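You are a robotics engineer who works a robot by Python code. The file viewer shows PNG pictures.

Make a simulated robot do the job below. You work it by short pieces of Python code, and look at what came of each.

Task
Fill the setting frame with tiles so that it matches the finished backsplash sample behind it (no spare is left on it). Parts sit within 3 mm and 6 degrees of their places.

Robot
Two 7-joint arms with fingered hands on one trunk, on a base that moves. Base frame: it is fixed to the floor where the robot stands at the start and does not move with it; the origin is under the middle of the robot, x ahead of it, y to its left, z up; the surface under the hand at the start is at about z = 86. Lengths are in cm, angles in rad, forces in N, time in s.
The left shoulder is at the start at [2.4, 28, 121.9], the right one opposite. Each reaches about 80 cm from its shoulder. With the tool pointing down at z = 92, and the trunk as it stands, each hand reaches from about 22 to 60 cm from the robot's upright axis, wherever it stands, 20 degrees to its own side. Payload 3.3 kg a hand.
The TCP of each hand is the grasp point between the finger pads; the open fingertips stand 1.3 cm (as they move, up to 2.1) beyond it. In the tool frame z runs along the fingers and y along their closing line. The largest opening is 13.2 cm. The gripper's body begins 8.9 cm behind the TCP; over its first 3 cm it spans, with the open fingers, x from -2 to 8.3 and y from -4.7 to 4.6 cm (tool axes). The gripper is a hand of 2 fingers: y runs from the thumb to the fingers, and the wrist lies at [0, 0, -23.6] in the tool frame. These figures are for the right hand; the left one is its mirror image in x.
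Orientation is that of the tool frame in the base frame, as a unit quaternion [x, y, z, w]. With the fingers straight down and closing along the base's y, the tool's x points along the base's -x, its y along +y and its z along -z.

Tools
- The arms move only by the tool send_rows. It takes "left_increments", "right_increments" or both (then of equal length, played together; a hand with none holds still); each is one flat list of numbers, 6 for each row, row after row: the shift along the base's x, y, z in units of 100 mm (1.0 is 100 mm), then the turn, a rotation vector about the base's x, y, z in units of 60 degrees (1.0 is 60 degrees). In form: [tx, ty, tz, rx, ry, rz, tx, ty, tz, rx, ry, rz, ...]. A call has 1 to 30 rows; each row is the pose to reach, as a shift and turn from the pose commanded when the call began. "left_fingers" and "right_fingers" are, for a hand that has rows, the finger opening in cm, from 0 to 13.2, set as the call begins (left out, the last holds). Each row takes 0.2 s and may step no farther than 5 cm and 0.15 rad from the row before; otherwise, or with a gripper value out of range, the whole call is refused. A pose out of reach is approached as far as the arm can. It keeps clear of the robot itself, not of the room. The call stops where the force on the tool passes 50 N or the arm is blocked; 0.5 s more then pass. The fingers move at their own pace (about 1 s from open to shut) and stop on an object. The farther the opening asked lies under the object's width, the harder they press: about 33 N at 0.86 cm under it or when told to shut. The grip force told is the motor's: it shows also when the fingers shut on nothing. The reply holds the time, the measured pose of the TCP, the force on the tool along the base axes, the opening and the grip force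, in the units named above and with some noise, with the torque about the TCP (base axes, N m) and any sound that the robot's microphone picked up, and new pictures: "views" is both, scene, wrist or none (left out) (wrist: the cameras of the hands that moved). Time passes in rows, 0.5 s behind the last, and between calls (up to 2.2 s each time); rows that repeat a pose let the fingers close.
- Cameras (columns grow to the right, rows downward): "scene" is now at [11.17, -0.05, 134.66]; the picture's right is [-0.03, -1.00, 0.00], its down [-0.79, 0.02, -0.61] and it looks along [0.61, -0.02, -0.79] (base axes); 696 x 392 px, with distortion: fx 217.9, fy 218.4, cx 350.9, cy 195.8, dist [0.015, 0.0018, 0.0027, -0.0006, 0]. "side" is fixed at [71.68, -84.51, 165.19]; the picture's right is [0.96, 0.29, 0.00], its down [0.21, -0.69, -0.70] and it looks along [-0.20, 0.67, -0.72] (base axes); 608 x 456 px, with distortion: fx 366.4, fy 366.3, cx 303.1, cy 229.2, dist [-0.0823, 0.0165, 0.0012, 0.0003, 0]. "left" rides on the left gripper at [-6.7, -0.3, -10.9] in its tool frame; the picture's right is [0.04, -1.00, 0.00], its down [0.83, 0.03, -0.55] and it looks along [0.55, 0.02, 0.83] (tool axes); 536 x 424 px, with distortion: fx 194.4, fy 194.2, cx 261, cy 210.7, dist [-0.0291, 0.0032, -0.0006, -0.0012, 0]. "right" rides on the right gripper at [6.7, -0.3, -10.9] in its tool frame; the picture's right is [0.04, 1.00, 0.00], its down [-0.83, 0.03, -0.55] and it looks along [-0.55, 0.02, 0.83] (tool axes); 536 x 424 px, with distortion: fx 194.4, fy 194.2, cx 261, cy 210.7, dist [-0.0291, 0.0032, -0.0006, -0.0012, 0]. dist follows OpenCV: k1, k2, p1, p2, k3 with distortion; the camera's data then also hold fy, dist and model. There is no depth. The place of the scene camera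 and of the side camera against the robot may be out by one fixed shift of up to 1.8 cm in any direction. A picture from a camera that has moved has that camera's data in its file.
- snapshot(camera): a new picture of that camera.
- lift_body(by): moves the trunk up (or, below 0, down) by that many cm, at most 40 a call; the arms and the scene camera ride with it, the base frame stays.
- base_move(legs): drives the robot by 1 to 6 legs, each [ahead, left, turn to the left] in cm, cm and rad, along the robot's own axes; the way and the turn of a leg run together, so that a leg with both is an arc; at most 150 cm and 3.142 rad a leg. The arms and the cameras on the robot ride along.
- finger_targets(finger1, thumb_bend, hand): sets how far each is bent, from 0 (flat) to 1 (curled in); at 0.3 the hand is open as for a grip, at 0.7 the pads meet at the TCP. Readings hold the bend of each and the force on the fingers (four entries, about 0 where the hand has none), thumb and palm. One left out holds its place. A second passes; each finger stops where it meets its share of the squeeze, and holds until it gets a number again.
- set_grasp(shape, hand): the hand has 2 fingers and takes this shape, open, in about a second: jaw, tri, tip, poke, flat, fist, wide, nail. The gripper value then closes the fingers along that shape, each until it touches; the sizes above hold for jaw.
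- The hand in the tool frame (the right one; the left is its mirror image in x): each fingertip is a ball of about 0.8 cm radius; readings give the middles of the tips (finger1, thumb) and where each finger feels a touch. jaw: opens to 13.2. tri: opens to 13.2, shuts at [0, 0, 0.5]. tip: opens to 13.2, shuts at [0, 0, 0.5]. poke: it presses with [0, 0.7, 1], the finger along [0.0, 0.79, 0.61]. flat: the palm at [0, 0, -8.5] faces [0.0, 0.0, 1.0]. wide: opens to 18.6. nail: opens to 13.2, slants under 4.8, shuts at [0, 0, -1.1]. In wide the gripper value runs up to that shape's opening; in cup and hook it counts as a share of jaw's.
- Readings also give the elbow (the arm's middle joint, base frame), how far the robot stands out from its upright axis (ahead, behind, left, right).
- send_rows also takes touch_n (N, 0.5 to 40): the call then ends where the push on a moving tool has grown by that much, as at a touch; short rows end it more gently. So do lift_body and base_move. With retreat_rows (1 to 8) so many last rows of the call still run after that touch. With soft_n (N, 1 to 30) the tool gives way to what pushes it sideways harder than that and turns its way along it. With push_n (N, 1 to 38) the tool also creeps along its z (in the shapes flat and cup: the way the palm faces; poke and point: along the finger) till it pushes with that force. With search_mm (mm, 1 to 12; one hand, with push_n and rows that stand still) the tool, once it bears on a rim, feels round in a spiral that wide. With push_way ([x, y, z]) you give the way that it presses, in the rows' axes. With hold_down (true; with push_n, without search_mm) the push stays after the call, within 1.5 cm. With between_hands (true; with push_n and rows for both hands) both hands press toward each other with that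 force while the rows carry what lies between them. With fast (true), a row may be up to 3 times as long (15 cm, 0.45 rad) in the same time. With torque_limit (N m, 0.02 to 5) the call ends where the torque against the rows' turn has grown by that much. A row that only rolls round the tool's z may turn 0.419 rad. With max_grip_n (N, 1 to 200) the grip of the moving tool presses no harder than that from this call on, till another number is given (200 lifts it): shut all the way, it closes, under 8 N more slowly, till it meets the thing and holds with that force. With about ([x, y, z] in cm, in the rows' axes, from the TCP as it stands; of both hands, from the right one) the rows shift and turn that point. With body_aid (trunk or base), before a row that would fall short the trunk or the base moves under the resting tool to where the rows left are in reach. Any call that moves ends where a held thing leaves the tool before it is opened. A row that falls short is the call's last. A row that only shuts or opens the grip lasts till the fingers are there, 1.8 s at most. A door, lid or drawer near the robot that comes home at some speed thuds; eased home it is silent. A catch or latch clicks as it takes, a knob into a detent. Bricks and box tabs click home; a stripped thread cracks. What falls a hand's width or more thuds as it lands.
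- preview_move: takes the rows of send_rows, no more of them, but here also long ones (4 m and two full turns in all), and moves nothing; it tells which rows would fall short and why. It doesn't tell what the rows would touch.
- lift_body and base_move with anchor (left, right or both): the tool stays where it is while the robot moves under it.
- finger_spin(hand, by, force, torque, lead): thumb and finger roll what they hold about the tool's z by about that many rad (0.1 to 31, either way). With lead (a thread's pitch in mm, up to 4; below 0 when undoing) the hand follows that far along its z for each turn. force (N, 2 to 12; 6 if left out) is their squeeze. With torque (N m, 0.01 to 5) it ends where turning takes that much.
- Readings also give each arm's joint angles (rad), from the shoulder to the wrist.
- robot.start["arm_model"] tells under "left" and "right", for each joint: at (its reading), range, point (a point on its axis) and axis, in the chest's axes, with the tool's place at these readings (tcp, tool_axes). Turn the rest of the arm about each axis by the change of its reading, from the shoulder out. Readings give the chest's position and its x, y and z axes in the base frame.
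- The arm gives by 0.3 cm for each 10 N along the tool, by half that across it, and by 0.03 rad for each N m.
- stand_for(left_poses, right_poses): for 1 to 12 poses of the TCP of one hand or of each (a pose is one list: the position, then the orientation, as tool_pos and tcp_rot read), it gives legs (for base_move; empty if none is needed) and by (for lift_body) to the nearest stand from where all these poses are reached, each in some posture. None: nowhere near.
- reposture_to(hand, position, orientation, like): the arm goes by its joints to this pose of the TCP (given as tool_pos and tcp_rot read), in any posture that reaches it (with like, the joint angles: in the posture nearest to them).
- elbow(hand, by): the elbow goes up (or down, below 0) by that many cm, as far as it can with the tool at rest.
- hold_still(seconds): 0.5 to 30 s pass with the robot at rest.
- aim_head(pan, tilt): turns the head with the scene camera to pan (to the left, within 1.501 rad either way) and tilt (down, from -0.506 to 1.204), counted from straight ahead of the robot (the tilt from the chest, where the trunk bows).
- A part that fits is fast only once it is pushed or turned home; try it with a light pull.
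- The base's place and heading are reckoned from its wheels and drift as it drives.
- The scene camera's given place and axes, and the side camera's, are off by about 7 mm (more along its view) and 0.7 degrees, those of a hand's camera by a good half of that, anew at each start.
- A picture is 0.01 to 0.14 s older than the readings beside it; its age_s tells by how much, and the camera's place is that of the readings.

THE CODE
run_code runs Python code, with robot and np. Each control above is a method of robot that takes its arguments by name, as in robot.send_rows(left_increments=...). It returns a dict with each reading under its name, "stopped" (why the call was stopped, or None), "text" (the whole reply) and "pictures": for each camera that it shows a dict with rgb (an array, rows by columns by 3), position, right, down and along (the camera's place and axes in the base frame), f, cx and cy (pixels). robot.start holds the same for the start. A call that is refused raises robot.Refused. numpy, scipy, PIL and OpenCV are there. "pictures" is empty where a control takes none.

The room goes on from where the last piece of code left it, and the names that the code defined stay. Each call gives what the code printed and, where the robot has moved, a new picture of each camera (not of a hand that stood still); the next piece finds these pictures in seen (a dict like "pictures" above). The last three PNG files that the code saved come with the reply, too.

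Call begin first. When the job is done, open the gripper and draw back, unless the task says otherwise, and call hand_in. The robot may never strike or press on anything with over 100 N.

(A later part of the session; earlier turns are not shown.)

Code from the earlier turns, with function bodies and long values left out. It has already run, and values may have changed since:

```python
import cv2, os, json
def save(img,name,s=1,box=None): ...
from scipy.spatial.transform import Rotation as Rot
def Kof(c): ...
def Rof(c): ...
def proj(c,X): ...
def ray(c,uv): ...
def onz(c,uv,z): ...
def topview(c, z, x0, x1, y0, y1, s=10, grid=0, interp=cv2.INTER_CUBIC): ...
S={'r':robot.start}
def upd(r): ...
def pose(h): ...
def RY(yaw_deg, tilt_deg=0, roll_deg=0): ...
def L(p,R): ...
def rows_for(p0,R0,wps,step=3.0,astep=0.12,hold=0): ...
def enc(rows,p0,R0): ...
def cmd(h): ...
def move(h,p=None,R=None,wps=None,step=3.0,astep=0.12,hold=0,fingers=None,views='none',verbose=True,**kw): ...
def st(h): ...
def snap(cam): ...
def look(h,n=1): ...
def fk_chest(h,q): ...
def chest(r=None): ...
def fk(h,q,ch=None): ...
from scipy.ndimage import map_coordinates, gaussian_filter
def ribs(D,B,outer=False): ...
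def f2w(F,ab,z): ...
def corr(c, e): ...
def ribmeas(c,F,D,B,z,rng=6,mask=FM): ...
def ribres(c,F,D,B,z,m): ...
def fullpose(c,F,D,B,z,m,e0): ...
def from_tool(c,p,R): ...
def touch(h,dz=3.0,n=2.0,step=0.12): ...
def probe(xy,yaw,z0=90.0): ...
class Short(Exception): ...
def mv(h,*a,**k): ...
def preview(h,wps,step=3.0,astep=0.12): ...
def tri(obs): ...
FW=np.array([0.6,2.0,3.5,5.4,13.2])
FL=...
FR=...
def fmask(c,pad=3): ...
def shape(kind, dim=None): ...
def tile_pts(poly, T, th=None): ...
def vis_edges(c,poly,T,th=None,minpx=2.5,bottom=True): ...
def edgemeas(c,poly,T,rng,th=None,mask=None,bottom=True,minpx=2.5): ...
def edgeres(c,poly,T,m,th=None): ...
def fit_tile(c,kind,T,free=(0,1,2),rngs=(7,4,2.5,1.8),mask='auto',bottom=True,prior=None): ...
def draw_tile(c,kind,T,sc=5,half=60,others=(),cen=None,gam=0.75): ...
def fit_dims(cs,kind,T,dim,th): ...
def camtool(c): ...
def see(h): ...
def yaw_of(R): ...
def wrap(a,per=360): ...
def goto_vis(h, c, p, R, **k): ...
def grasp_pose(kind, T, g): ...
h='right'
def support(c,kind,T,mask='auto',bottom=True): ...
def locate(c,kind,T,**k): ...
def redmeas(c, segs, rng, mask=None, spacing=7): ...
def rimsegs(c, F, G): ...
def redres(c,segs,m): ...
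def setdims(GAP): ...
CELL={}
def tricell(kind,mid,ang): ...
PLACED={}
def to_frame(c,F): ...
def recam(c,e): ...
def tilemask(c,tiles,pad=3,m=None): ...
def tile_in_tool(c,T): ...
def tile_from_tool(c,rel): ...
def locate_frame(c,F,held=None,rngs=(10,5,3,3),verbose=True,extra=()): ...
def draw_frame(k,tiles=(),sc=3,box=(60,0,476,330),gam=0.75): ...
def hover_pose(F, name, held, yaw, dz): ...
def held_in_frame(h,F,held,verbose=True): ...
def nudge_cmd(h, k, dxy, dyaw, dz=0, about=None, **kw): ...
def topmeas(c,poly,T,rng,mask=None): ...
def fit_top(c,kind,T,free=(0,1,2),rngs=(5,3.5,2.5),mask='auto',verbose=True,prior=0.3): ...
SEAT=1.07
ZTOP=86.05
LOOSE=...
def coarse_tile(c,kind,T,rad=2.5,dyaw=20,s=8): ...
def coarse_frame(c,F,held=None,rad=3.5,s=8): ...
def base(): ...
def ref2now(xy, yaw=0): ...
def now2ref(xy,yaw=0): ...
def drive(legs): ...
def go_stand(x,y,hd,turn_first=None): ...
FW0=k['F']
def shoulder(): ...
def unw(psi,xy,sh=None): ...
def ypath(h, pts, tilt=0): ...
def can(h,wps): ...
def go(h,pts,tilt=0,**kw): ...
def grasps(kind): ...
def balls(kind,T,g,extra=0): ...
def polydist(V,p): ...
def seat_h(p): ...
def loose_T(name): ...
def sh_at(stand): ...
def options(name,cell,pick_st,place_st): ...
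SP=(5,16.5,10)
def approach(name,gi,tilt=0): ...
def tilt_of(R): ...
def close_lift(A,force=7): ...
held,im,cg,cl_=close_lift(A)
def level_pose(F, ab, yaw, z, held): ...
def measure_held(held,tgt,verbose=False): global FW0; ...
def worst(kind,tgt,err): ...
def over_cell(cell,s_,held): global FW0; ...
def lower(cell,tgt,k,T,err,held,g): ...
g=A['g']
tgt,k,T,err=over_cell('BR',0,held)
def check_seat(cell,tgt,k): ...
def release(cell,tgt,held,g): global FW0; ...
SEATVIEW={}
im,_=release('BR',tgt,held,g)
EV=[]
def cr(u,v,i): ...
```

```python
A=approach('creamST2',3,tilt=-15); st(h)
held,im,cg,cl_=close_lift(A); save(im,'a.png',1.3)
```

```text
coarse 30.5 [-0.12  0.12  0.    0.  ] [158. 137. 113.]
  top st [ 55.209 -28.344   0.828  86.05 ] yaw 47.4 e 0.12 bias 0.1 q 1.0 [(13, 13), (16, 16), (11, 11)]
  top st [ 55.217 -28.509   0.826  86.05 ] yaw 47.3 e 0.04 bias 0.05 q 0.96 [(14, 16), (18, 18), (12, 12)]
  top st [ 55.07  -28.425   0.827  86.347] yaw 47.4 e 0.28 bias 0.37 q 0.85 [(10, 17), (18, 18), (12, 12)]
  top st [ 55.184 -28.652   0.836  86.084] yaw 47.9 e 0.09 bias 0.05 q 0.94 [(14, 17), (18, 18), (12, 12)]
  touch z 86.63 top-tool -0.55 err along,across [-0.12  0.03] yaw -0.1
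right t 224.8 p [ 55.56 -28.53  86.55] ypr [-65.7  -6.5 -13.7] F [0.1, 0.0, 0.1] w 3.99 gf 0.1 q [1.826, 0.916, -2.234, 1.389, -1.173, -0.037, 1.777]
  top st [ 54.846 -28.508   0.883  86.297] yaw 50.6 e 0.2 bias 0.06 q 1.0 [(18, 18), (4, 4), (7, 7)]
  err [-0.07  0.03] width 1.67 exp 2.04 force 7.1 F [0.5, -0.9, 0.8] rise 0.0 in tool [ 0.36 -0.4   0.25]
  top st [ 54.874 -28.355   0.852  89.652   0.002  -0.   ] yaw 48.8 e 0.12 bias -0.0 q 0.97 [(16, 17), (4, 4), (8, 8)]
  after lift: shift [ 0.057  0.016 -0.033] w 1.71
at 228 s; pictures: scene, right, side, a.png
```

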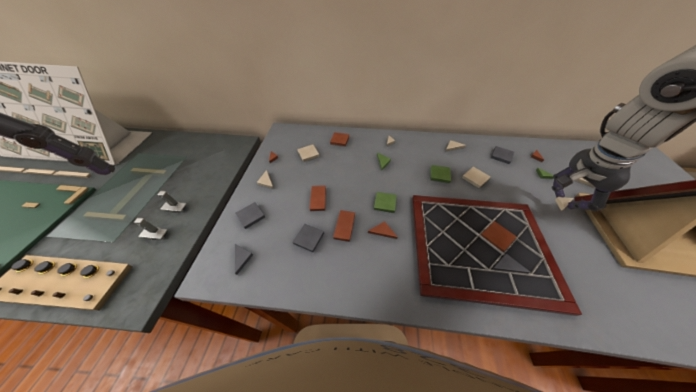

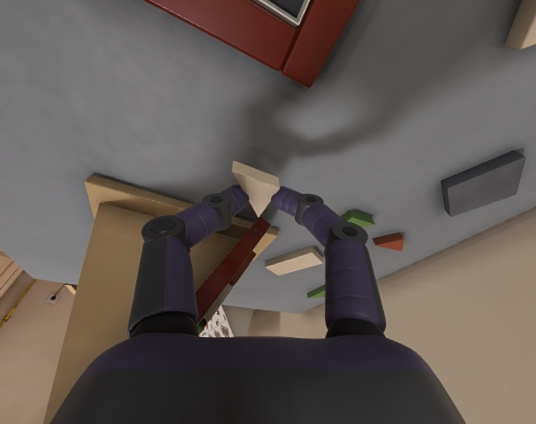

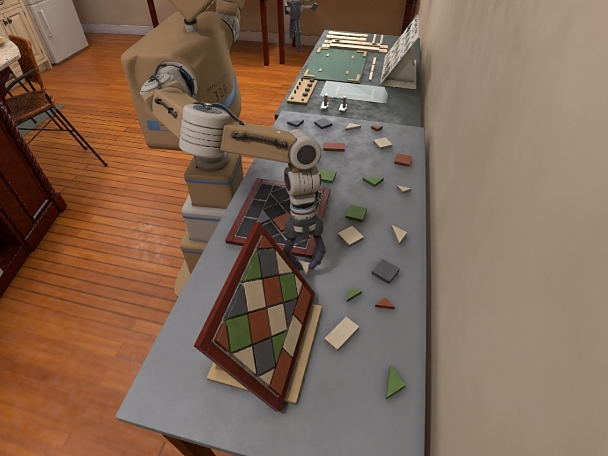

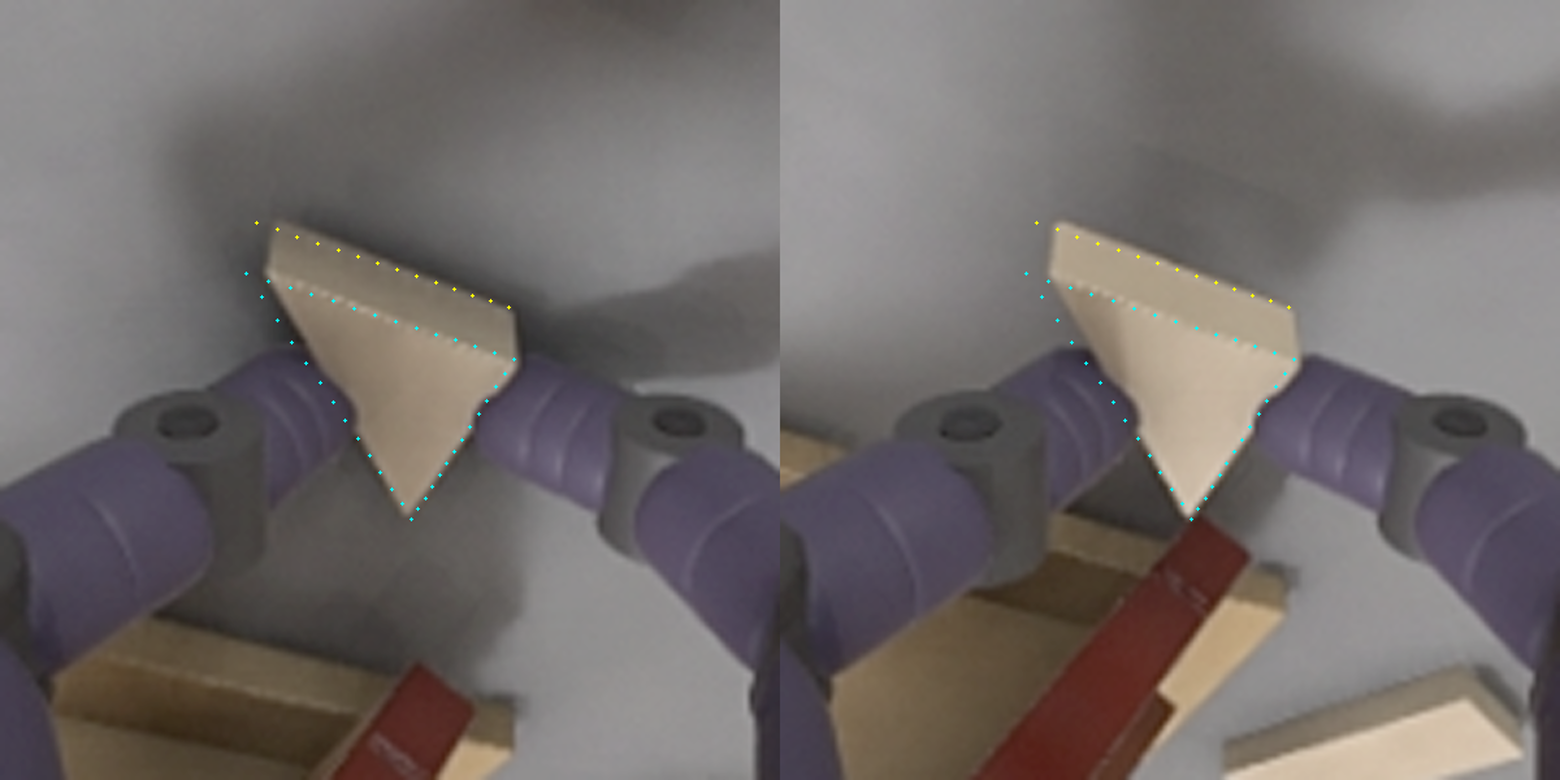

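```python
def tmask(c):
    w=c['read']['right_gripper_width']; m=np.zeros((424,536),np.uint8); an=np.linspace(0,6.28,32); cc=np.c_[np.cos(an),np.sin(an)]
    for T,base_,rs,dx in [(FL,(160,335),(11.5,13,22,38),(1,-3,0)),(FR,(358,335),(11.5,11,20,36),(-1,2,0))]:
        pts=[np.array([np.interp(w,FW,T[:,k,j]) for j in(0,1)])+[dx[k],2 if k else 0] for k in range(3)]+[np.array(base_)]
        for k in range(3):
            cv2.fillConvexPoly(m,cv2.convexHull(np.vstack([pts[k]+cc*(rs[k]+1),pts[k+1]+cc*(rs[k+1]+1)]).round().astype(np.int32)),1)
        cv2.circle(m,tuple((pts[1]+[0,7]).round().astype(int).tolist()),14,1,-1)
    cv2.fillPoly(m,[np.array([[35,424],[105,332],[415,332],[480,424]])],1)
    return m
def topmeas(c,poly,T,rng,mask=None):
    img=c.get('sm')
    if img is None: img=c['sm']=gaussian_filter(np.sqrt(c['rgb'].astype(float)*255),(0.5,0.5,0))
    V=tile_pts(poly,T)[0]; out=[]; cen=proj(c,V.mean(0))[0]; N=len(poly); tot=[]
    for i in range(N):
        j=(i+1)%N; u=proj(c,V[[i,j]]); Lp=np.linalg.norm(u[1]-u[0]); ns=int(np.clip(Lp/2.5,4,26)); cnt=0
        mgs=[min(0.3,(4 if (N==4 or v==0) else 4+1.3*rng)/Lp) for v in(i,j)]
        for t in np.linspace(mgs[0],1-mgs[1],ns):
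            uv=proj(c,[V[i]+(V[j]-V[i])*t,V[i]+(V[j]-V[i])*(t+.01)]); u=uv[0]
            if not(6<u[0]<530 and 6<u[1]<418) or (mask is not None and mask[int(u[1]+.5),int(u[0]+.5)]): continue
            cnt+=1
            d=uv[1]-uv[0]; d/=np.linalg.norm(d); n=np.array([-d[1],d[0]]); n*=np.sign(n@(u-cen))
            s=np.arange(-rng-1,rng+1.01,0.25); o=np.array([-1.5,-.5,.5,1.5])[:,None]
            co=[u[1]+s*n[1]+o*d[1],u[0]+s*n[0]+o*d[0]]
            pr=np.stack([map_coordinates(img[...,ch],co,order=1,mode='nearest').mean(0) for ch in range(3)],1)
            g=pr[4:]-pr[:-4]; lum=g.mean(1,keepdims=True); g=np.sqrt(lum[:,0]**2+6*((g-lum)**2).sum(1)); sg=s[2:-2]
            thr=max(3.0,0.22*g.max())
            pk=[a for a in range(1,len(g)-1) if g[a]>=g[a-1] and g[a]>=g[a+1] and g[a]>thr]
            if not pk: continue
            a=pk[0]
            if len(pk)>1 and lum[a,0]>0 and lum[pk[1],0]<0 and pk[1]-a<9 and g[pk[1]]>g[a]: a=pk[1]   # a highlight on the edge
            lo,hi=max(0,a-3),min(len(g),a+4); w=np.clip(g[lo:hi]-0.7*g[a],0,None)
            out.append((i,j,t,*(u+n*(w*sg[lo:hi]).sum()/w.sum()),*n,0,g[a]))
        tot.append(cnt)
    return np.array(out).reshape(-1,9),tot
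_ft=fit_top
def fit_top(c,kind,T,mask='auto',**k):
    return _ft(c,kind,T,mask=tmask(c) if isinstance(mask,str) else mask,**k)
ims=[]
for c in (cg,cl_):
    T0=tile_from_tool(c,held[1]); T1,q=fit_top(c,'st',T0,rngs=(5,4,3,2.5)); fit_top(c,'st',T1,free=(0,1,2,3),rngs=(3,2.5)); fit_top(c,'st',T1,free=range(6),rngs=(3,2.5))
    d=dict(c); d['rgb']=c['rgb'].copy(); d['rgb'][tmask(c)>0,2]=130; ims.append(draw_tile(d,'st',T1,8,50))
save(np.hstack(ims),'a.png')
```

```text
top st [ 54.908 -28.47    0.821  86.297  -0.     -0.   ] yaw 47.0 e 0.11 bias 0.09 q 0.98 [(20, 21), (12, 12), (9, 9)]
  top st [ 54.932 -28.518   0.82   86.239  -0.     -0.   ] yaw 47.0 e 0.06 bias 0.04 q 0.95 [(19, 21), (12, 12), (9, 9)]
  top st [ 54.98  -28.7     0.848  86.026  -0.017  -0.055] yaw 48.6 e 0.03 bias 0.03 q 0.98 [(20, 21), (12, 12), (10, 10)]
  top st [ 54.905 -28.344   0.828  89.652   0.002  -0.   ] yaw 47.4 e 0.15 bias 0.2 q 0.9 [(17, 21), (12, 12), (9, 9)]
  top st [ 54.947 -28.423   0.828  89.555   0.002  -0.   ] yaw 47.4 e 0.18 bias 0.08 q 0.95 [(19, 21), (12, 12), (9, 9)]
  top st [ 55.089 -28.669   0.823  89.294  -0.066   0.045] yaw 47.1 e 0.05 bias 0.01 q 0.98 [(19, 20), (11, 11), (10, 10)]
at 228 s; pictures: a.png
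```

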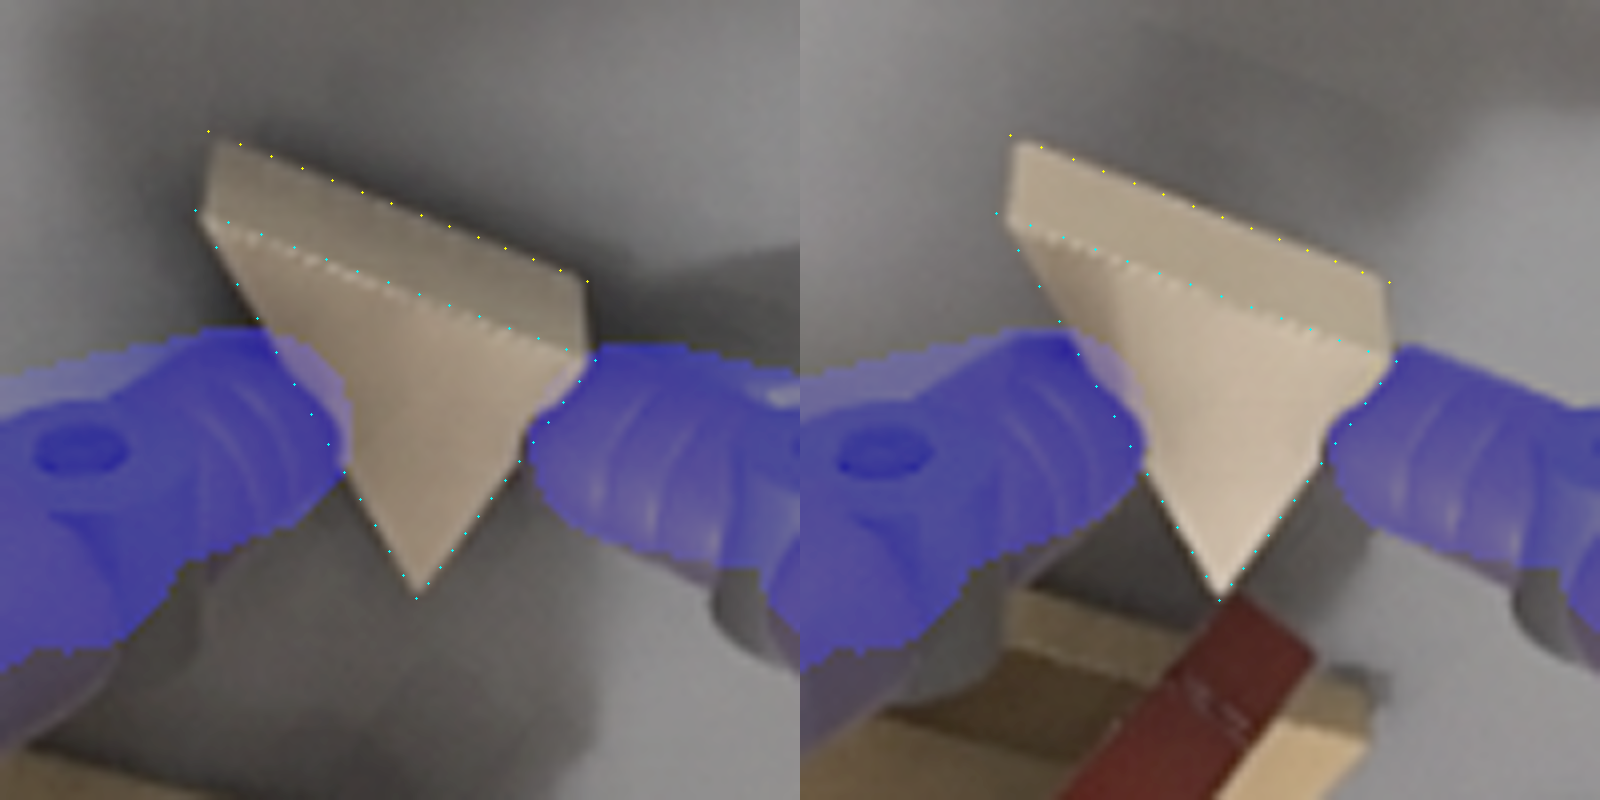

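```python
T1,q=fit_top(cg,'st',tile_from_tool(cg,held[1]),rngs=(5,4,3,2.5)); held=('st',tile_in_tool(cg,T1)); g=A['g']
def place(cell,s_,held,g):
    tgt,k,T,err=over_cell(cell,s_,held)
    k,T,err,q=lower(cell,tgt,k,T,err,held,g)
    S['last']=(tgt,k,T,err)
    im0=draw_tile(k,held[0],T,5,60)
    if worst(held[0],tgt,err)>0.12 or q<0.7: save(im0,'a.png',1.5); raise Short('not aligned')
    im,res=release(cell,tgt,held,g)
    return np.hstack([im0,im])
p0,R0=cmd(h); go(h,[(p0+[-1,6,3],yaw_of(R0))],-15)
im=place('cBL',0,held,g); save(im,'b.png',0.9)
```

```text
top st [ 54.908 -28.47    0.821  86.297  -0.     -0.   ] yaw 47.0 e 0.11 bias 0.09 q 0.98 [(20, 21), (12, 12), (9, 9)]
Traceback (most recent call last):
  File "code46", line 12, in <module>
    im=place('cBL',0,held,g); save(im,'b.png',0.9)
  File "code46", line 4, in place
    tgt,k,T,err=over_cell(cell,s_,held)
                ~~~~~~~~~^^^^^^^^^^^^^^
  File "code40", line 26, in over_cell
    go(h,[(np.r_[p0[:2],z],yaw_of(R0),tilt_of(R0)),(np.r_[p[:2],z],yaw_of(R)),(p,yaw_of(R))],tl,step=2.0,astep=0.1)
    ~~^^^^^^^^^^^^^^^^^^^^^^^^^^^^^^^^^^^^^^^^^^^^^^^^^^^^^^^^^^^^^^^^^^^^^^^^^^^^^^^^^^^^^^^^^^^^^^^^^^^^^^^^^^^^^
  File "code36", line 21, in go
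    if not ok: raise Short('preview: '+why)
               ^^^^^^^^^^^^^^^^^^^^^^^^^^^^
Short: preview: row 14, 15, 16 (row 14: joint 3, 4 at its end (1 is at the shoulder); short by 1.8 cm and 0.087 rad; the last pose is in reach with the trunk moved by 5.0 cm; with body_aid the robot looks for a place from which the rows are in reach)
at 230 s; pictures: scene, right, side
```

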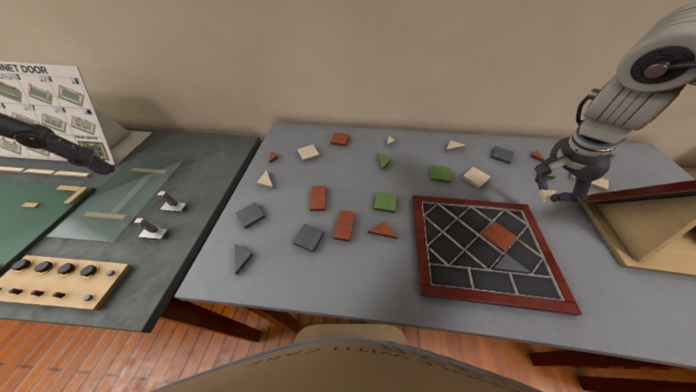

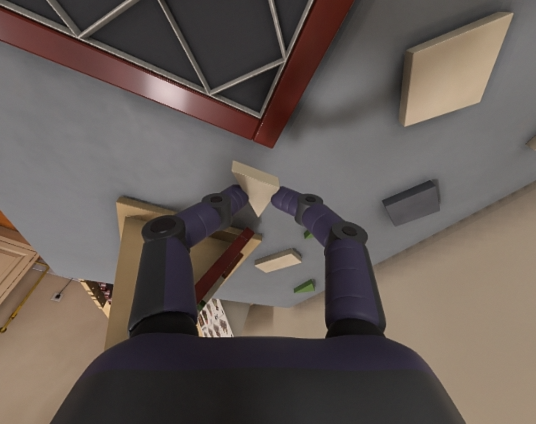

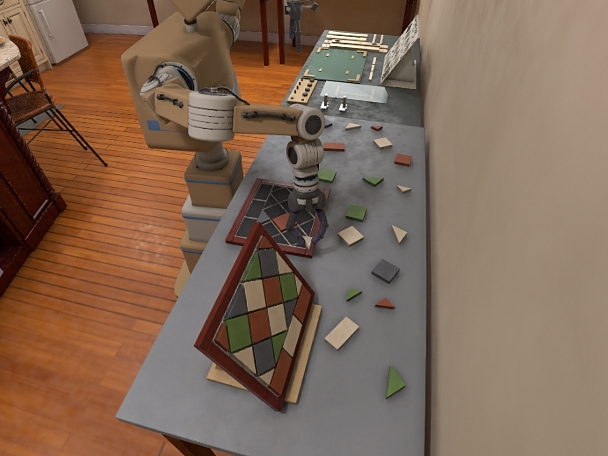

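```python
def carry(rel=(41,-17),z=95,yaw=None):
    b=base(); p0,R0=cmd(h); xy=b[:2]+Rot.from_euler('z',b[2]).apply([rel[0],rel[1],0])[:2]
    y0=yaw_of(R0); r0=unw(y0,p0)[1]; sh=shoulder(); a=np.degrees(np.arctan2(xy[1]-sh[1],xy[0]-sh[0]))
    y=a+np.clip(r0,-70,185) if yaw is None else yaw
    go(h,[(np.r_[p0[:2],max(p0[2],92.5)],y0),(np.r_[xy,z],y)],tilt_of(R0),hold=1,step=2.5,astep=0.1)
SP2=(1,16.5,2)
carry(); go_stand(*SP2,turn_first=True)
im=place('cBL',0,held,g); save(im,'b.png',0.9)
```

```text
base [1.02, 16.9, 0.034] None
  frame [43.902 -7.872  0.065 85.991] err 0.21 n (59, 80) tilt [-0.01  0.2 ]
  frame moved [ 0.082  0.05  -0.     0.009] 17.0
  err -0.09 -0.00 -0.2deg bottom 1.03 | in-hand shift [-0.04 -0.    0.01] q 0.98 | frame e 0.14 n (58, 89)
  err 0.04 0.06 -0.2deg bottom 0.56 | in-hand shift [-0.03 -0.01  0.01] q 0.98 | frame e 0.15 n (53, 91)
  ready: worst edge 0.048 seat_h 0.5
  cBL off 0.05 0.01 -0.3deg q 1.00 e 0.13 bias -0.12 [20, 22, 14]
  cBL off 0.05 0.08 -0.4deg q 0.86 e 0.25 bias -0.35 [21, 26, 17]
at 246 s; pictures: scene, right, left, side, b.png
```

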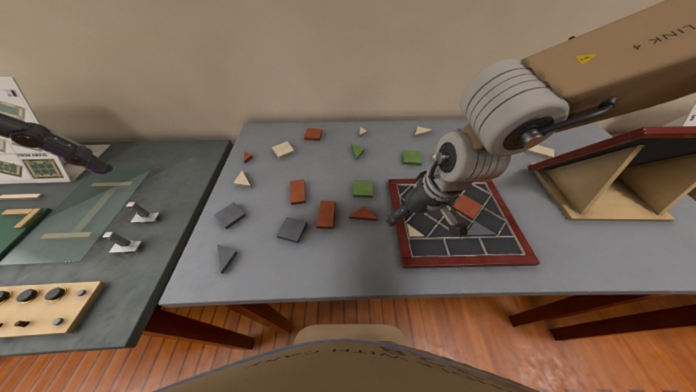

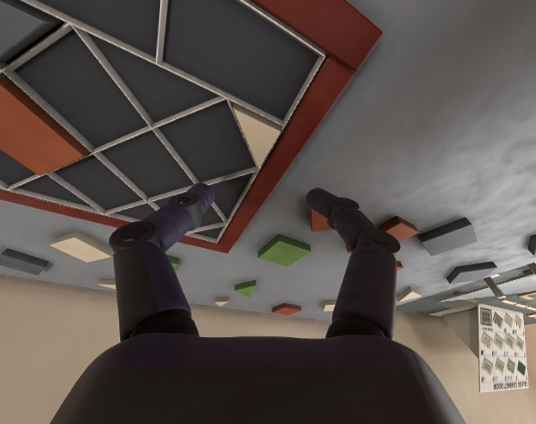

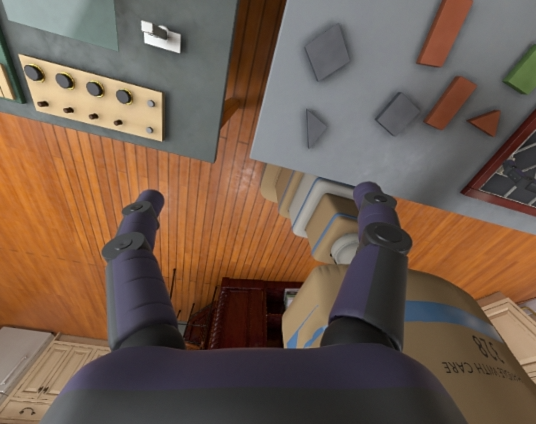

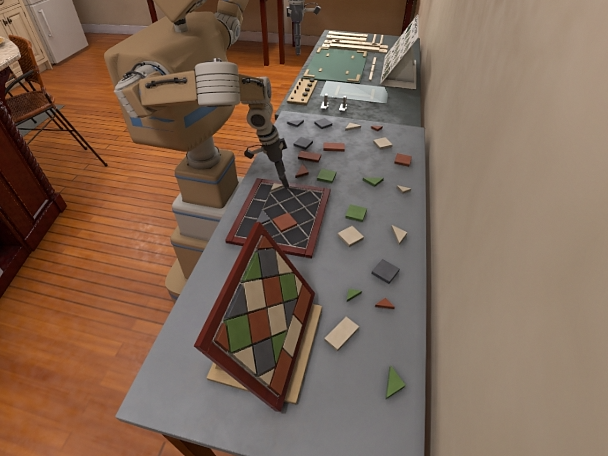

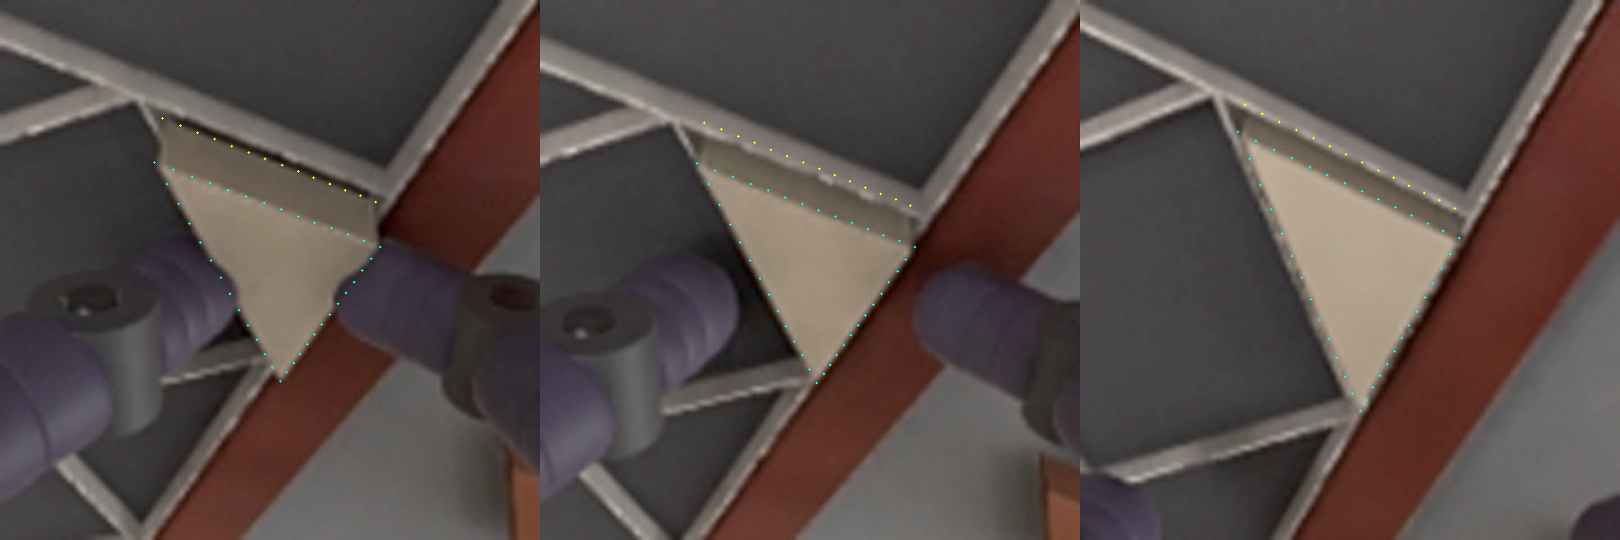

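```python
def carry(rel=(41,-17),z=95,yaw=None,tilt=None):
    b=base(); p0,R0=cmd(h); xy=b[:2]+Rot.from_euler('z',b[2]).apply([rel[0],rel[1],0])[:2]
    y0=yaw_of(R0); r0=unw(y0,p0)[1]; sh=shoulder(); a=np.degrees(np.arctan2(xy[1]-sh[1],xy[0]-sh[0]))
    y=a+np.clip(r0,-70,185) if yaw is None else yaw; t0=tilt_of(R0)
    go(h,[(np.r_[p0[:2],max(p0[2],92.5)],y0,t0),(np.r_[xy,z],y,t0 if tilt is None else tilt)],hold=1,step=2.5,astep=0.1)
def at_stand(st_):
    xy,hd=ref2now(st_[:2],np.radians(st_[2])); b=base(); return np.linalg.norm(xy-b[:2])<1.5 and abs(hd-b[2])<0.04
def fetch(name,gi,stand,tilt=0):
    global A,held
    if not at_stand(stand): carry(tilt=0); go_stand(*stand)
    A=approach(name,gi,tilt); held,im,cg,cl_=close_lift(A); return im
def put(cell,s_,stand):
    if not at_stand(stand): carry(); go_stand(*stand)
    return place(cell,s_,held,A['g'])
def both(a,b,name='b.png'):
    a=cv2.resize(a,None,fx=0.7,fy=0.7,interpolation=cv2.INTER_AREA); b=cv2.resize(b,None,fx=0.7,fy=0.7,interpolation=cv2.INTER_AREA)
    W=max(a.shape[1],b.shape[1]); pad=lambda x:np.pad(x,((0,0),(0,W-x.shape[1]),(0,0))); save(np.vstack([pad(a),pad(b)]),name)
SP2=(3,16.5,2)
def show(name,cell,ps,pl=None):
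    o=options(name,cell,ps,pl or SP2); print(name,cell,[tuple(float(v) for v in x) for x in o[:4]]); return o
o=show('greenBT1','BL',(3,16.5,50)); show('greenBT1','TR',(3,16.5,50)); show('greenBT2','TR',(11,-12,70)); show('greenBT2','BL',(11,-12,70))
i1=fetch('greenBT1',o[0][1],(3,16.5,50)); save(i1,'a.png')
```

```text
greenBT1 BL [(4.31, 1.0, 0.0, 36.0, 15.0, 116.0, 103.0, 0.33, 5.2), (4.32, 2.0, 0.0, -9.0, -30.0, 71.0, 59.0, 0.33, 7.5), (6.36, 0.0, 0.0, -144.0, 195.0, -64.0, -77.0, 0.33, 5.2), (56.35, 3.0, 0.0, 171.0, 150.0, -109.0, -121.0, 0.33, 7.5)]
greenBT1 TR [(5.97, 1.0, 0.0, 36.0, 15.0, -64.0, -63.0, 0.5, 5.2), (7.01, 3.0, 0.0, 171.0, 150.0, 71.0, 71.0, 0.5, 7.5), (8.03, 0.0, 0.0, -144.0, 195.0, 116.0, 117.0, 0.5, 5.2), (56.99, 2.0, 0.0, -9.0, -30.0, -109.0, -109.0, 0.5, 7.5)]
greenBT2 TR [(6.65, 0.0, 0.0, -67.0, -31.0, 116.0, 117.0, 0.5, 9.7), (9.63, 3.0, 0.0, -112.0, -75.0, 71.0, 71.0, 0.5, 9.0), (10.35, 1.0, 0.0, 113.0, 149.0, -64.0, -63.0, 0.5, 9.7), (57.37, 2.0, 0.0, 68.0, 105.0, -109.0, -109.0, 0.5, 9.0)]
greenBT2 BL [(4.71, 2.0, 0.0, 68.0, 105.0, 71.0, 59.0, 0.33, 9.0), (4.99, 0.0, 0.0, -67.0, -31.0, -64.0, -77.0, 0.33, 9.7), (8.69, 1.0, 0.0, 113.0, 149.0, 116.0, 103.0, 0.33, 9.7), (58.96, 3.0, 0.0, -112.0, -75.0, -109.0, -121.0, 0.33, 9.0)]
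  base [3.55, 17.05, 0.878] None
  coarse 43.4 [1.   1.62 0.09 0.  ] [ 95. 113.  67.]
  top bt [66.512 16.851 -1.265 86.05 ] yaw -72.5 e 0.14 bias 0.14 q 1.0 [(18, 18), (26, 26), (22, 22)]
  top bt [66.567 16.81  -1.265 86.05 ] yaw -72.5 e 0.09 bias 0.11 q 1.0 [(22, 22), (26, 26), (26, 26)]
  top bt [66.478 16.877 -1.266 86.051] yaw -72.5 e 0.19 bias 0.18 q 1.0 [(24, 24), (26, 26), (26, 26)]
  top bt [66.517 16.912 -1.266 85.947] yaw -72.5 e 0.02 bias 0.0 q 1.0 [(24, 24), (26, 26), (26, 26)]
  touch z 86.35 top-tool -0.4 err along,across [-0.05 -0.04] yaw -0.0
  top bt [66.423 16.881 -1.267 86.001] yaw -72.6 e 0.08 bias 0.08 q 1.0 [(16, 16), (20, 20), (26, 26)]
  err [-0.03 -0.04] width 2.8 exp 3.1 force 2.8 F [0.4, 0.2, -0.1] rise -0.03 in tool [0.36 0.28 0.32]
  top bt [66.408 16.69  -1.265 89.546 -0.     0.001] yaw -72.5 e 0.09 bias 0.08 q 0.95 [(16, 16), (20, 20), (23, 26)]
  after lift: shift [-0.004 -0.013  0.003] w 2.8
at 263 s; pictures: scene, right, left, side, a.png
```

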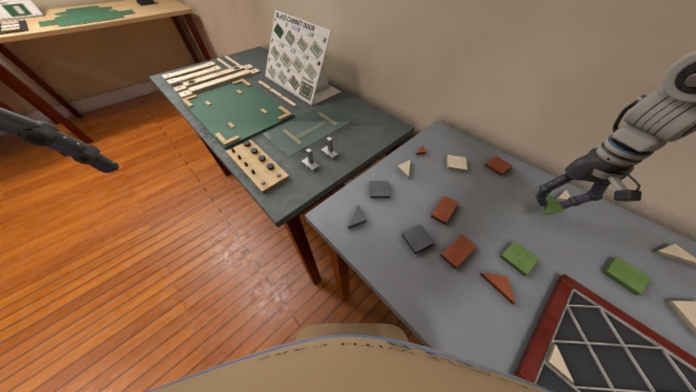

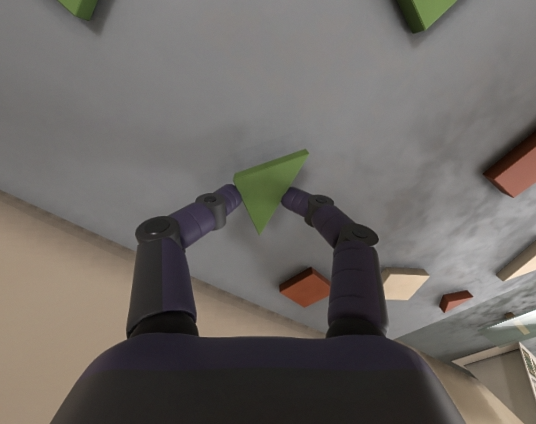

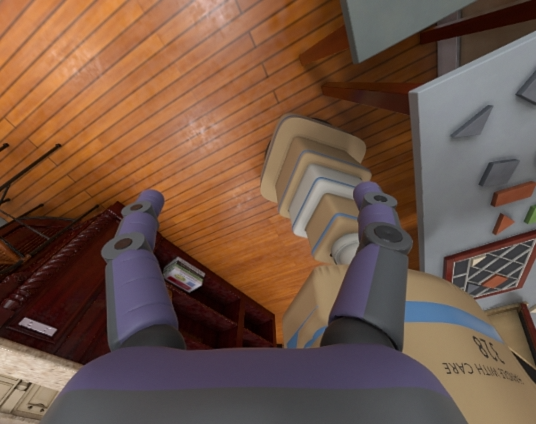

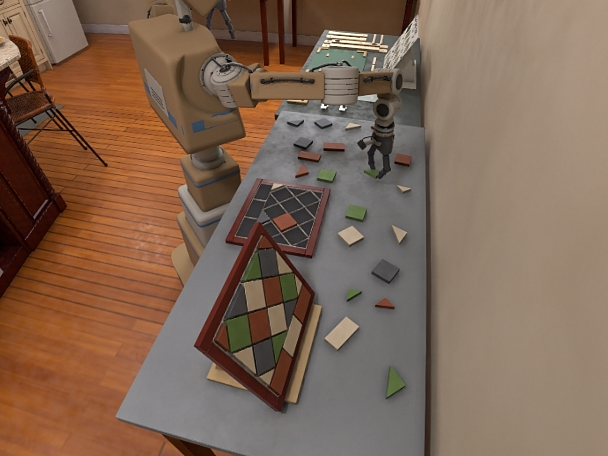

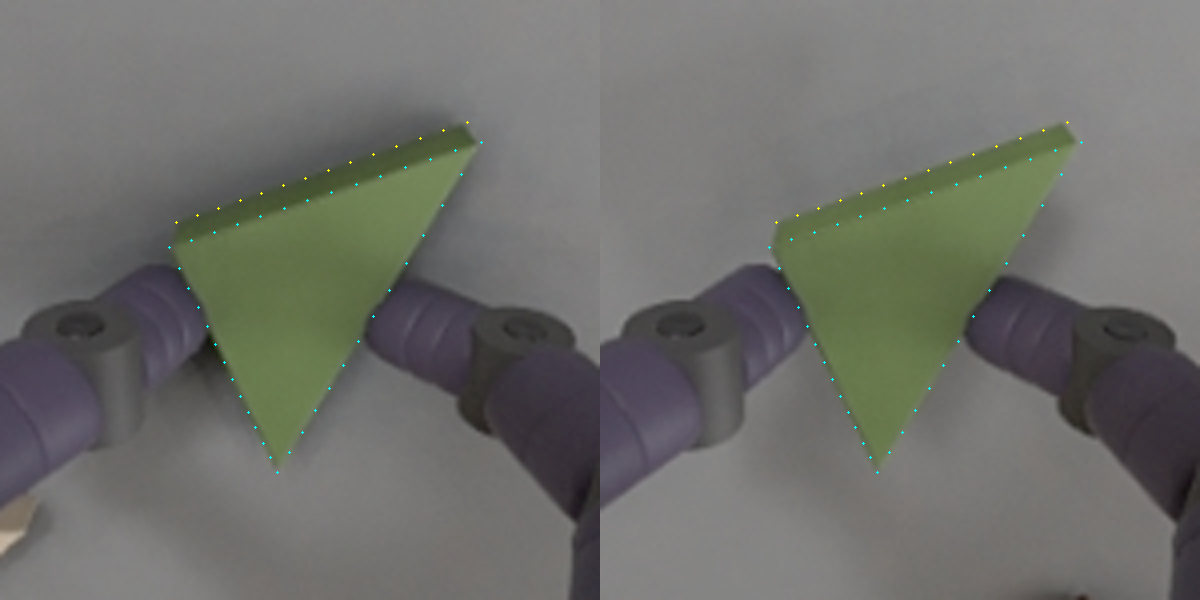

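```python
def refresh(c,names,rad=3.5):
    for n in names:
        kind,T=loose_T(n); sc_,T1,col=coarse_tile(c,kind,T,rad=rad); print('  ',n,round(sc_,1),(T1-T)[:3].round(2),col.round())
        if sc_>12: xy,yw=now2ref(T1[:2],T1[2]); LOOSE[n]=(kind,xy[0],xy[1],np.degrees(yw))
carry(); c=see(h); refresh(c,['redST1','creamBT1','creamSQ1','redSQ','greySQ2','redRE2'])
save(topview(c,ZTOP,22,84,10,60,14,5),'a.png')
i2=put('BL',0,SP2); save(i2,'b.png',0.8)
```

```text
redST1 5.0 [ 3.38 -3.38  0.17] [99. 98. 96.]
   creamBT1 21.2 [0.   2.88 0.13] [122. 112. 103.]
   creamSQ1 43.4 [0.25 1.75 0.  ] [161. 145. 124.]
   redSQ 7.2 [-1.25  2.38  0.13] [47. 46. 46.]
   greySQ2 16.6 [0.   2.5  0.13] [100.  99. 100.]
   redRE2 63.0 [0.25 1.75 0.  ] [111.  62.  44.]
  base [3.33, 16.38, 0.022] None
  frame [43.911 -7.812  0.068 86.039] err 0.13 n (51, 104) tilt [ 0.05 -0.04]
  frame moved [-0.034  0.229  0.002 -0.008] 20.1
  err -0.09 0.06 -0.4deg bottom 1.44 | in-hand shift [ 0.05 -0.06  0.02] q 0.97 | frame e 0.16 n (50, 104)
  err 0.04 -0.01 0.1deg bottom 1.40 | in-hand shift [ 0.05 -0.06  0.02] q 1.00 | frame e 0.16 n (50, 103)
  err -0.01 -0.03 0.1deg bottom 0.45 | in-hand shift [ 0.05 -0.07  0.02] q 0.97 | frame e 0.13 n (39, 100)
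  ready: worst edge 0.037 seat_h 0.33
  BL off 0.03 -0.05 -0.1deg q 0.83 e 0.17 bias -0.28 [24, 26, 26]
  BL off 0.02 -0.07 0.0deg q 0.68 e 0.18 bias -0.41 [26, 26, 26]
at 283 s; pictures: scene, right, left, side, a.png, b.png
```

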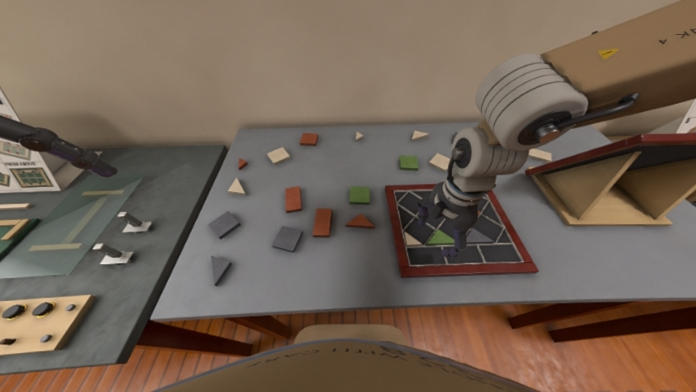

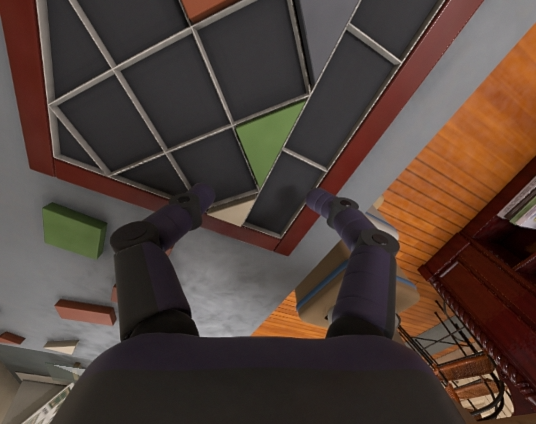

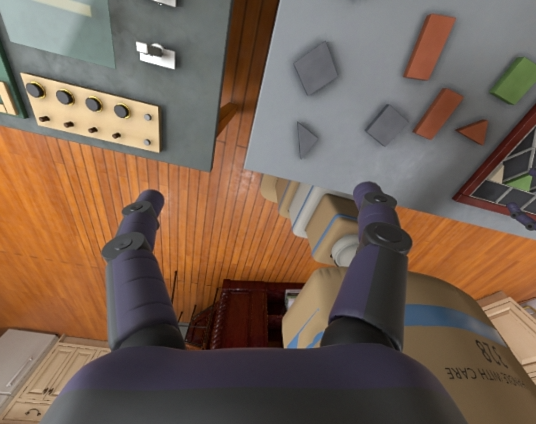

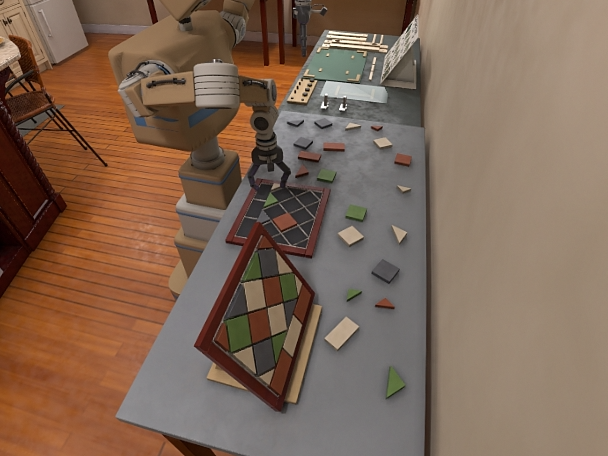

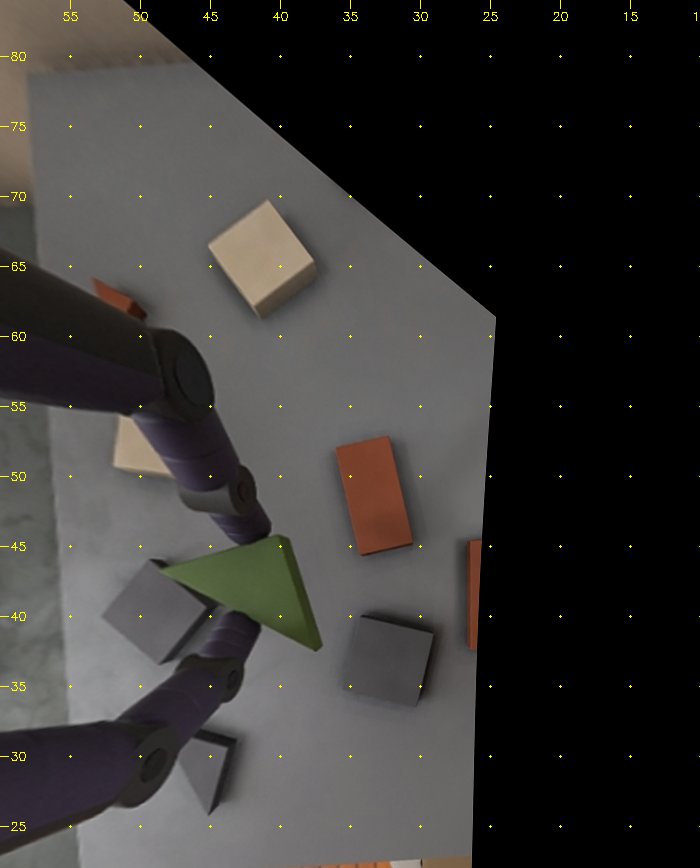

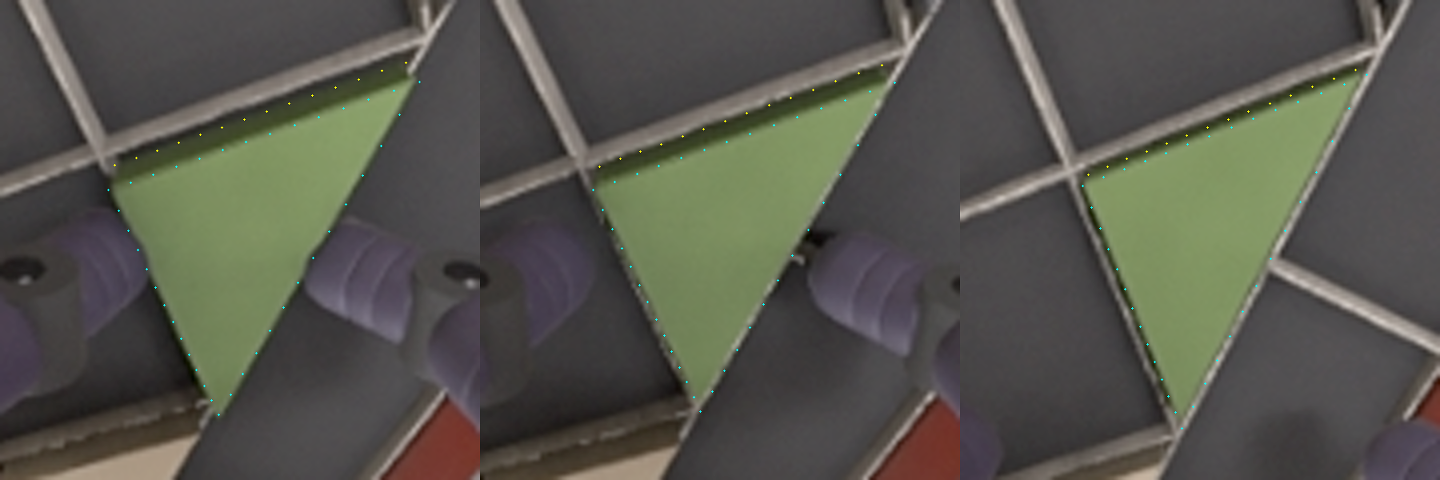

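```python
import inspect
def topmeas(c,poly,T,rng,mask=None):
    img=c.get('sm')
    if img is None: img=c['sm']=gaussian_filter(np.sqrt(c['rgb'].astype(float)*255),(0.5,0.5,0))
    V=tile_pts(poly,T)[0]; out=[]; cen=proj(c,V.mean(0))[0]; N=len(poly); tot=[]
    for i in range(N):
        j=(i+1)%N; u=proj(c,V[[i,j]]); Lp=np.linalg.norm(u[1]-u[0]); ns=int(np.clip(Lp/2.5,4,26)); cnt=0
        mgs=[min(0.3,(4 if (N==4 or v==0) else 4+1.3*rng)/Lp) for v in(i,j)]
        for t in np.linspace(mgs[0],1-mgs[1],ns):
            uv=proj(c,[V[i]+(V[j]-V[i])*t,V[i]+(V[j]-V[i])*(t+.01)]); u=uv[0]
            if not(6<u[0]<530 and 6<u[1]<418) or (mask is not None and mask[int(u[1]+.5),int(u[0]+.5)]): continue
            cnt+=1
            d=uv[1]-uv[0]; d/=np.linalg.norm(d); n=np.array([-d[1],d[0]]); n*=np.sign(n@(u-cen))
            s=np.arange(-rng-1,rng+1.01,0.25); o=np.array([-1.5,-.5,.5,1.5])[:,None]
            co=[u[1]+s*n[1]+o*d[1],u[0]+s*n[0]+o*d[0]]
            pr=np.stack([map_coordinates(img[...,ch],co,order=1,mode='nearest').mean(0) for ch in range(3)],1)
            g=pr[4:]-pr[:-4]; lum=g.mean(1,keepdims=True); g=np.sqrt(lum[:,0]**2+6*((g-lum)**2).sum(1)); sg=s[2:-2]
            thr=max(3.0,0.22*g.max())
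            pk=[a for a in range(1,len(g)-1) if g[a]>=g[a-1] and g[a]>=g[a+1] and g[a]>thr]
            if not pk: continue
            a=pk[0]
            if len(pk)>1 and lum[a,0]>0.8*g[a] and g[a]<10 and lum[pk[1],0]<0 and pk[1]-a<9 and g[pk[1]]>g[a]: a=pk[1]
            lo,hi=max(0,a-3),min(len(g),a+4); w=np.clip(g[lo:hi]-0.7*g[a],0,None)
            out.append((i,j,t,*(u+n*(w*sg[lo:hi]).sum()/w.sum()),*n,0,g[a]))
        tot.append(cnt)
    return np.array(out).reshape(-1,9),tot
for kk in SEATVIEW['BL']: PLACED['BL']=check_seat('BL',CELL['BL'][1],kk)[0]
LOOSE.update({'redST1':('st',62,51,-78),'greyBT2':('bt',29.7,45.6,-58),'greySQ1':('sq',36.7,32.2,-13),'redSQ':('sq',74,32,0),'redRE1':('re',41.3,24,90),'creamST1':('st',76.7,15,-90),'greenSQ1':('sq',50.4,14.6,-1),'redBT':('bt',41.5,14.5,-3),'greySQ3':('sq',75.2,-20.5,-20),'greenBT2':('bt',81.5,-50,0)})
SL=(5,16.5,68)
o=show('creamST1','cBR',SL)
i1=fetch('creamST1',o[0][1],SL); save(i1,'a.png',0.8)
i2=put('cBR',0,SP2); both(i1,i2,'a.png')
```

```text
BL off 0.03 -0.05 -0.4deg q 0.79 e 0.21 bias -0.23 [24, 26, 26]
  BL off 0.04 -0.07 -0.0deg q 1.00 e 0.05 bias 0.05 [26, 26, 26]
creamST1 cBR [(4.2, 2.0, 0.0, -22.0, -31.0, -63.0, -49.0, 0.29, 11.1), (5.33, 1.0, 0.0, 23.0, 14.0, -18.0, -4.0, 0.5, 11.1), (28.53, 3.0, 0.0, 158.0, 149.0, 117.0, 131.0, 0.29, 11.1), (31.67, 0.0, 0.0, -157.0, 194.0, 162.0, 176.0, 0.5, 11.1)]
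  base [4.92, 17.21, 1.197] None
Traceback (most recent call last):
  File "code50", line 32, in <module>
    i1=fetch('creamST1',o[0][1],SL); save(i1,'a.png',0.8)
  File "code48", line 12, in fetch
    A=approach(name,gi,tilt); held,im,cg,cl_=close_lift(A); return im
  File "code36", line 68, in approach
    go(h,[(np.r_[p0[:2],z],yaw_of(cmd(h)[1]),tilt_of(cmd(h)[1])),(np.r_[xy,z],yw),(np.r_[xy,92],yw)],tilt,fingers=min(13,g[2]+4.5))
    ~~^^^^^^^^^^^^^^^^^^^^^^^^^^^^^^^^^^^^^^^^^^^^^^^^^^^^^^^^^^^^^^^^^^^^^^^^^^^^^^^^^^^^^^^^^^^^^^^^^^^^^^^^^^^^^^^^^^^^^^^^^^^^^
  File "code36", line 21, in go
    if not ok: raise Short('preview: '+why)
               ^^^^^^^^^^^^^^^^^^^^^^^^^^^^
Short: preview: row 21, 22, 23, 24, 25, 26, 27, 28, 29, 30 (row 21: joint 3, 5 at its end (1 is at the shoulder); short by 0.9 cm and 0.052 rad; another posture of the arm reaches the last pose; with body_aid the robot looks for a place from which the rows are in reach)
at 289 s; pictures: scene, right, left, side
```

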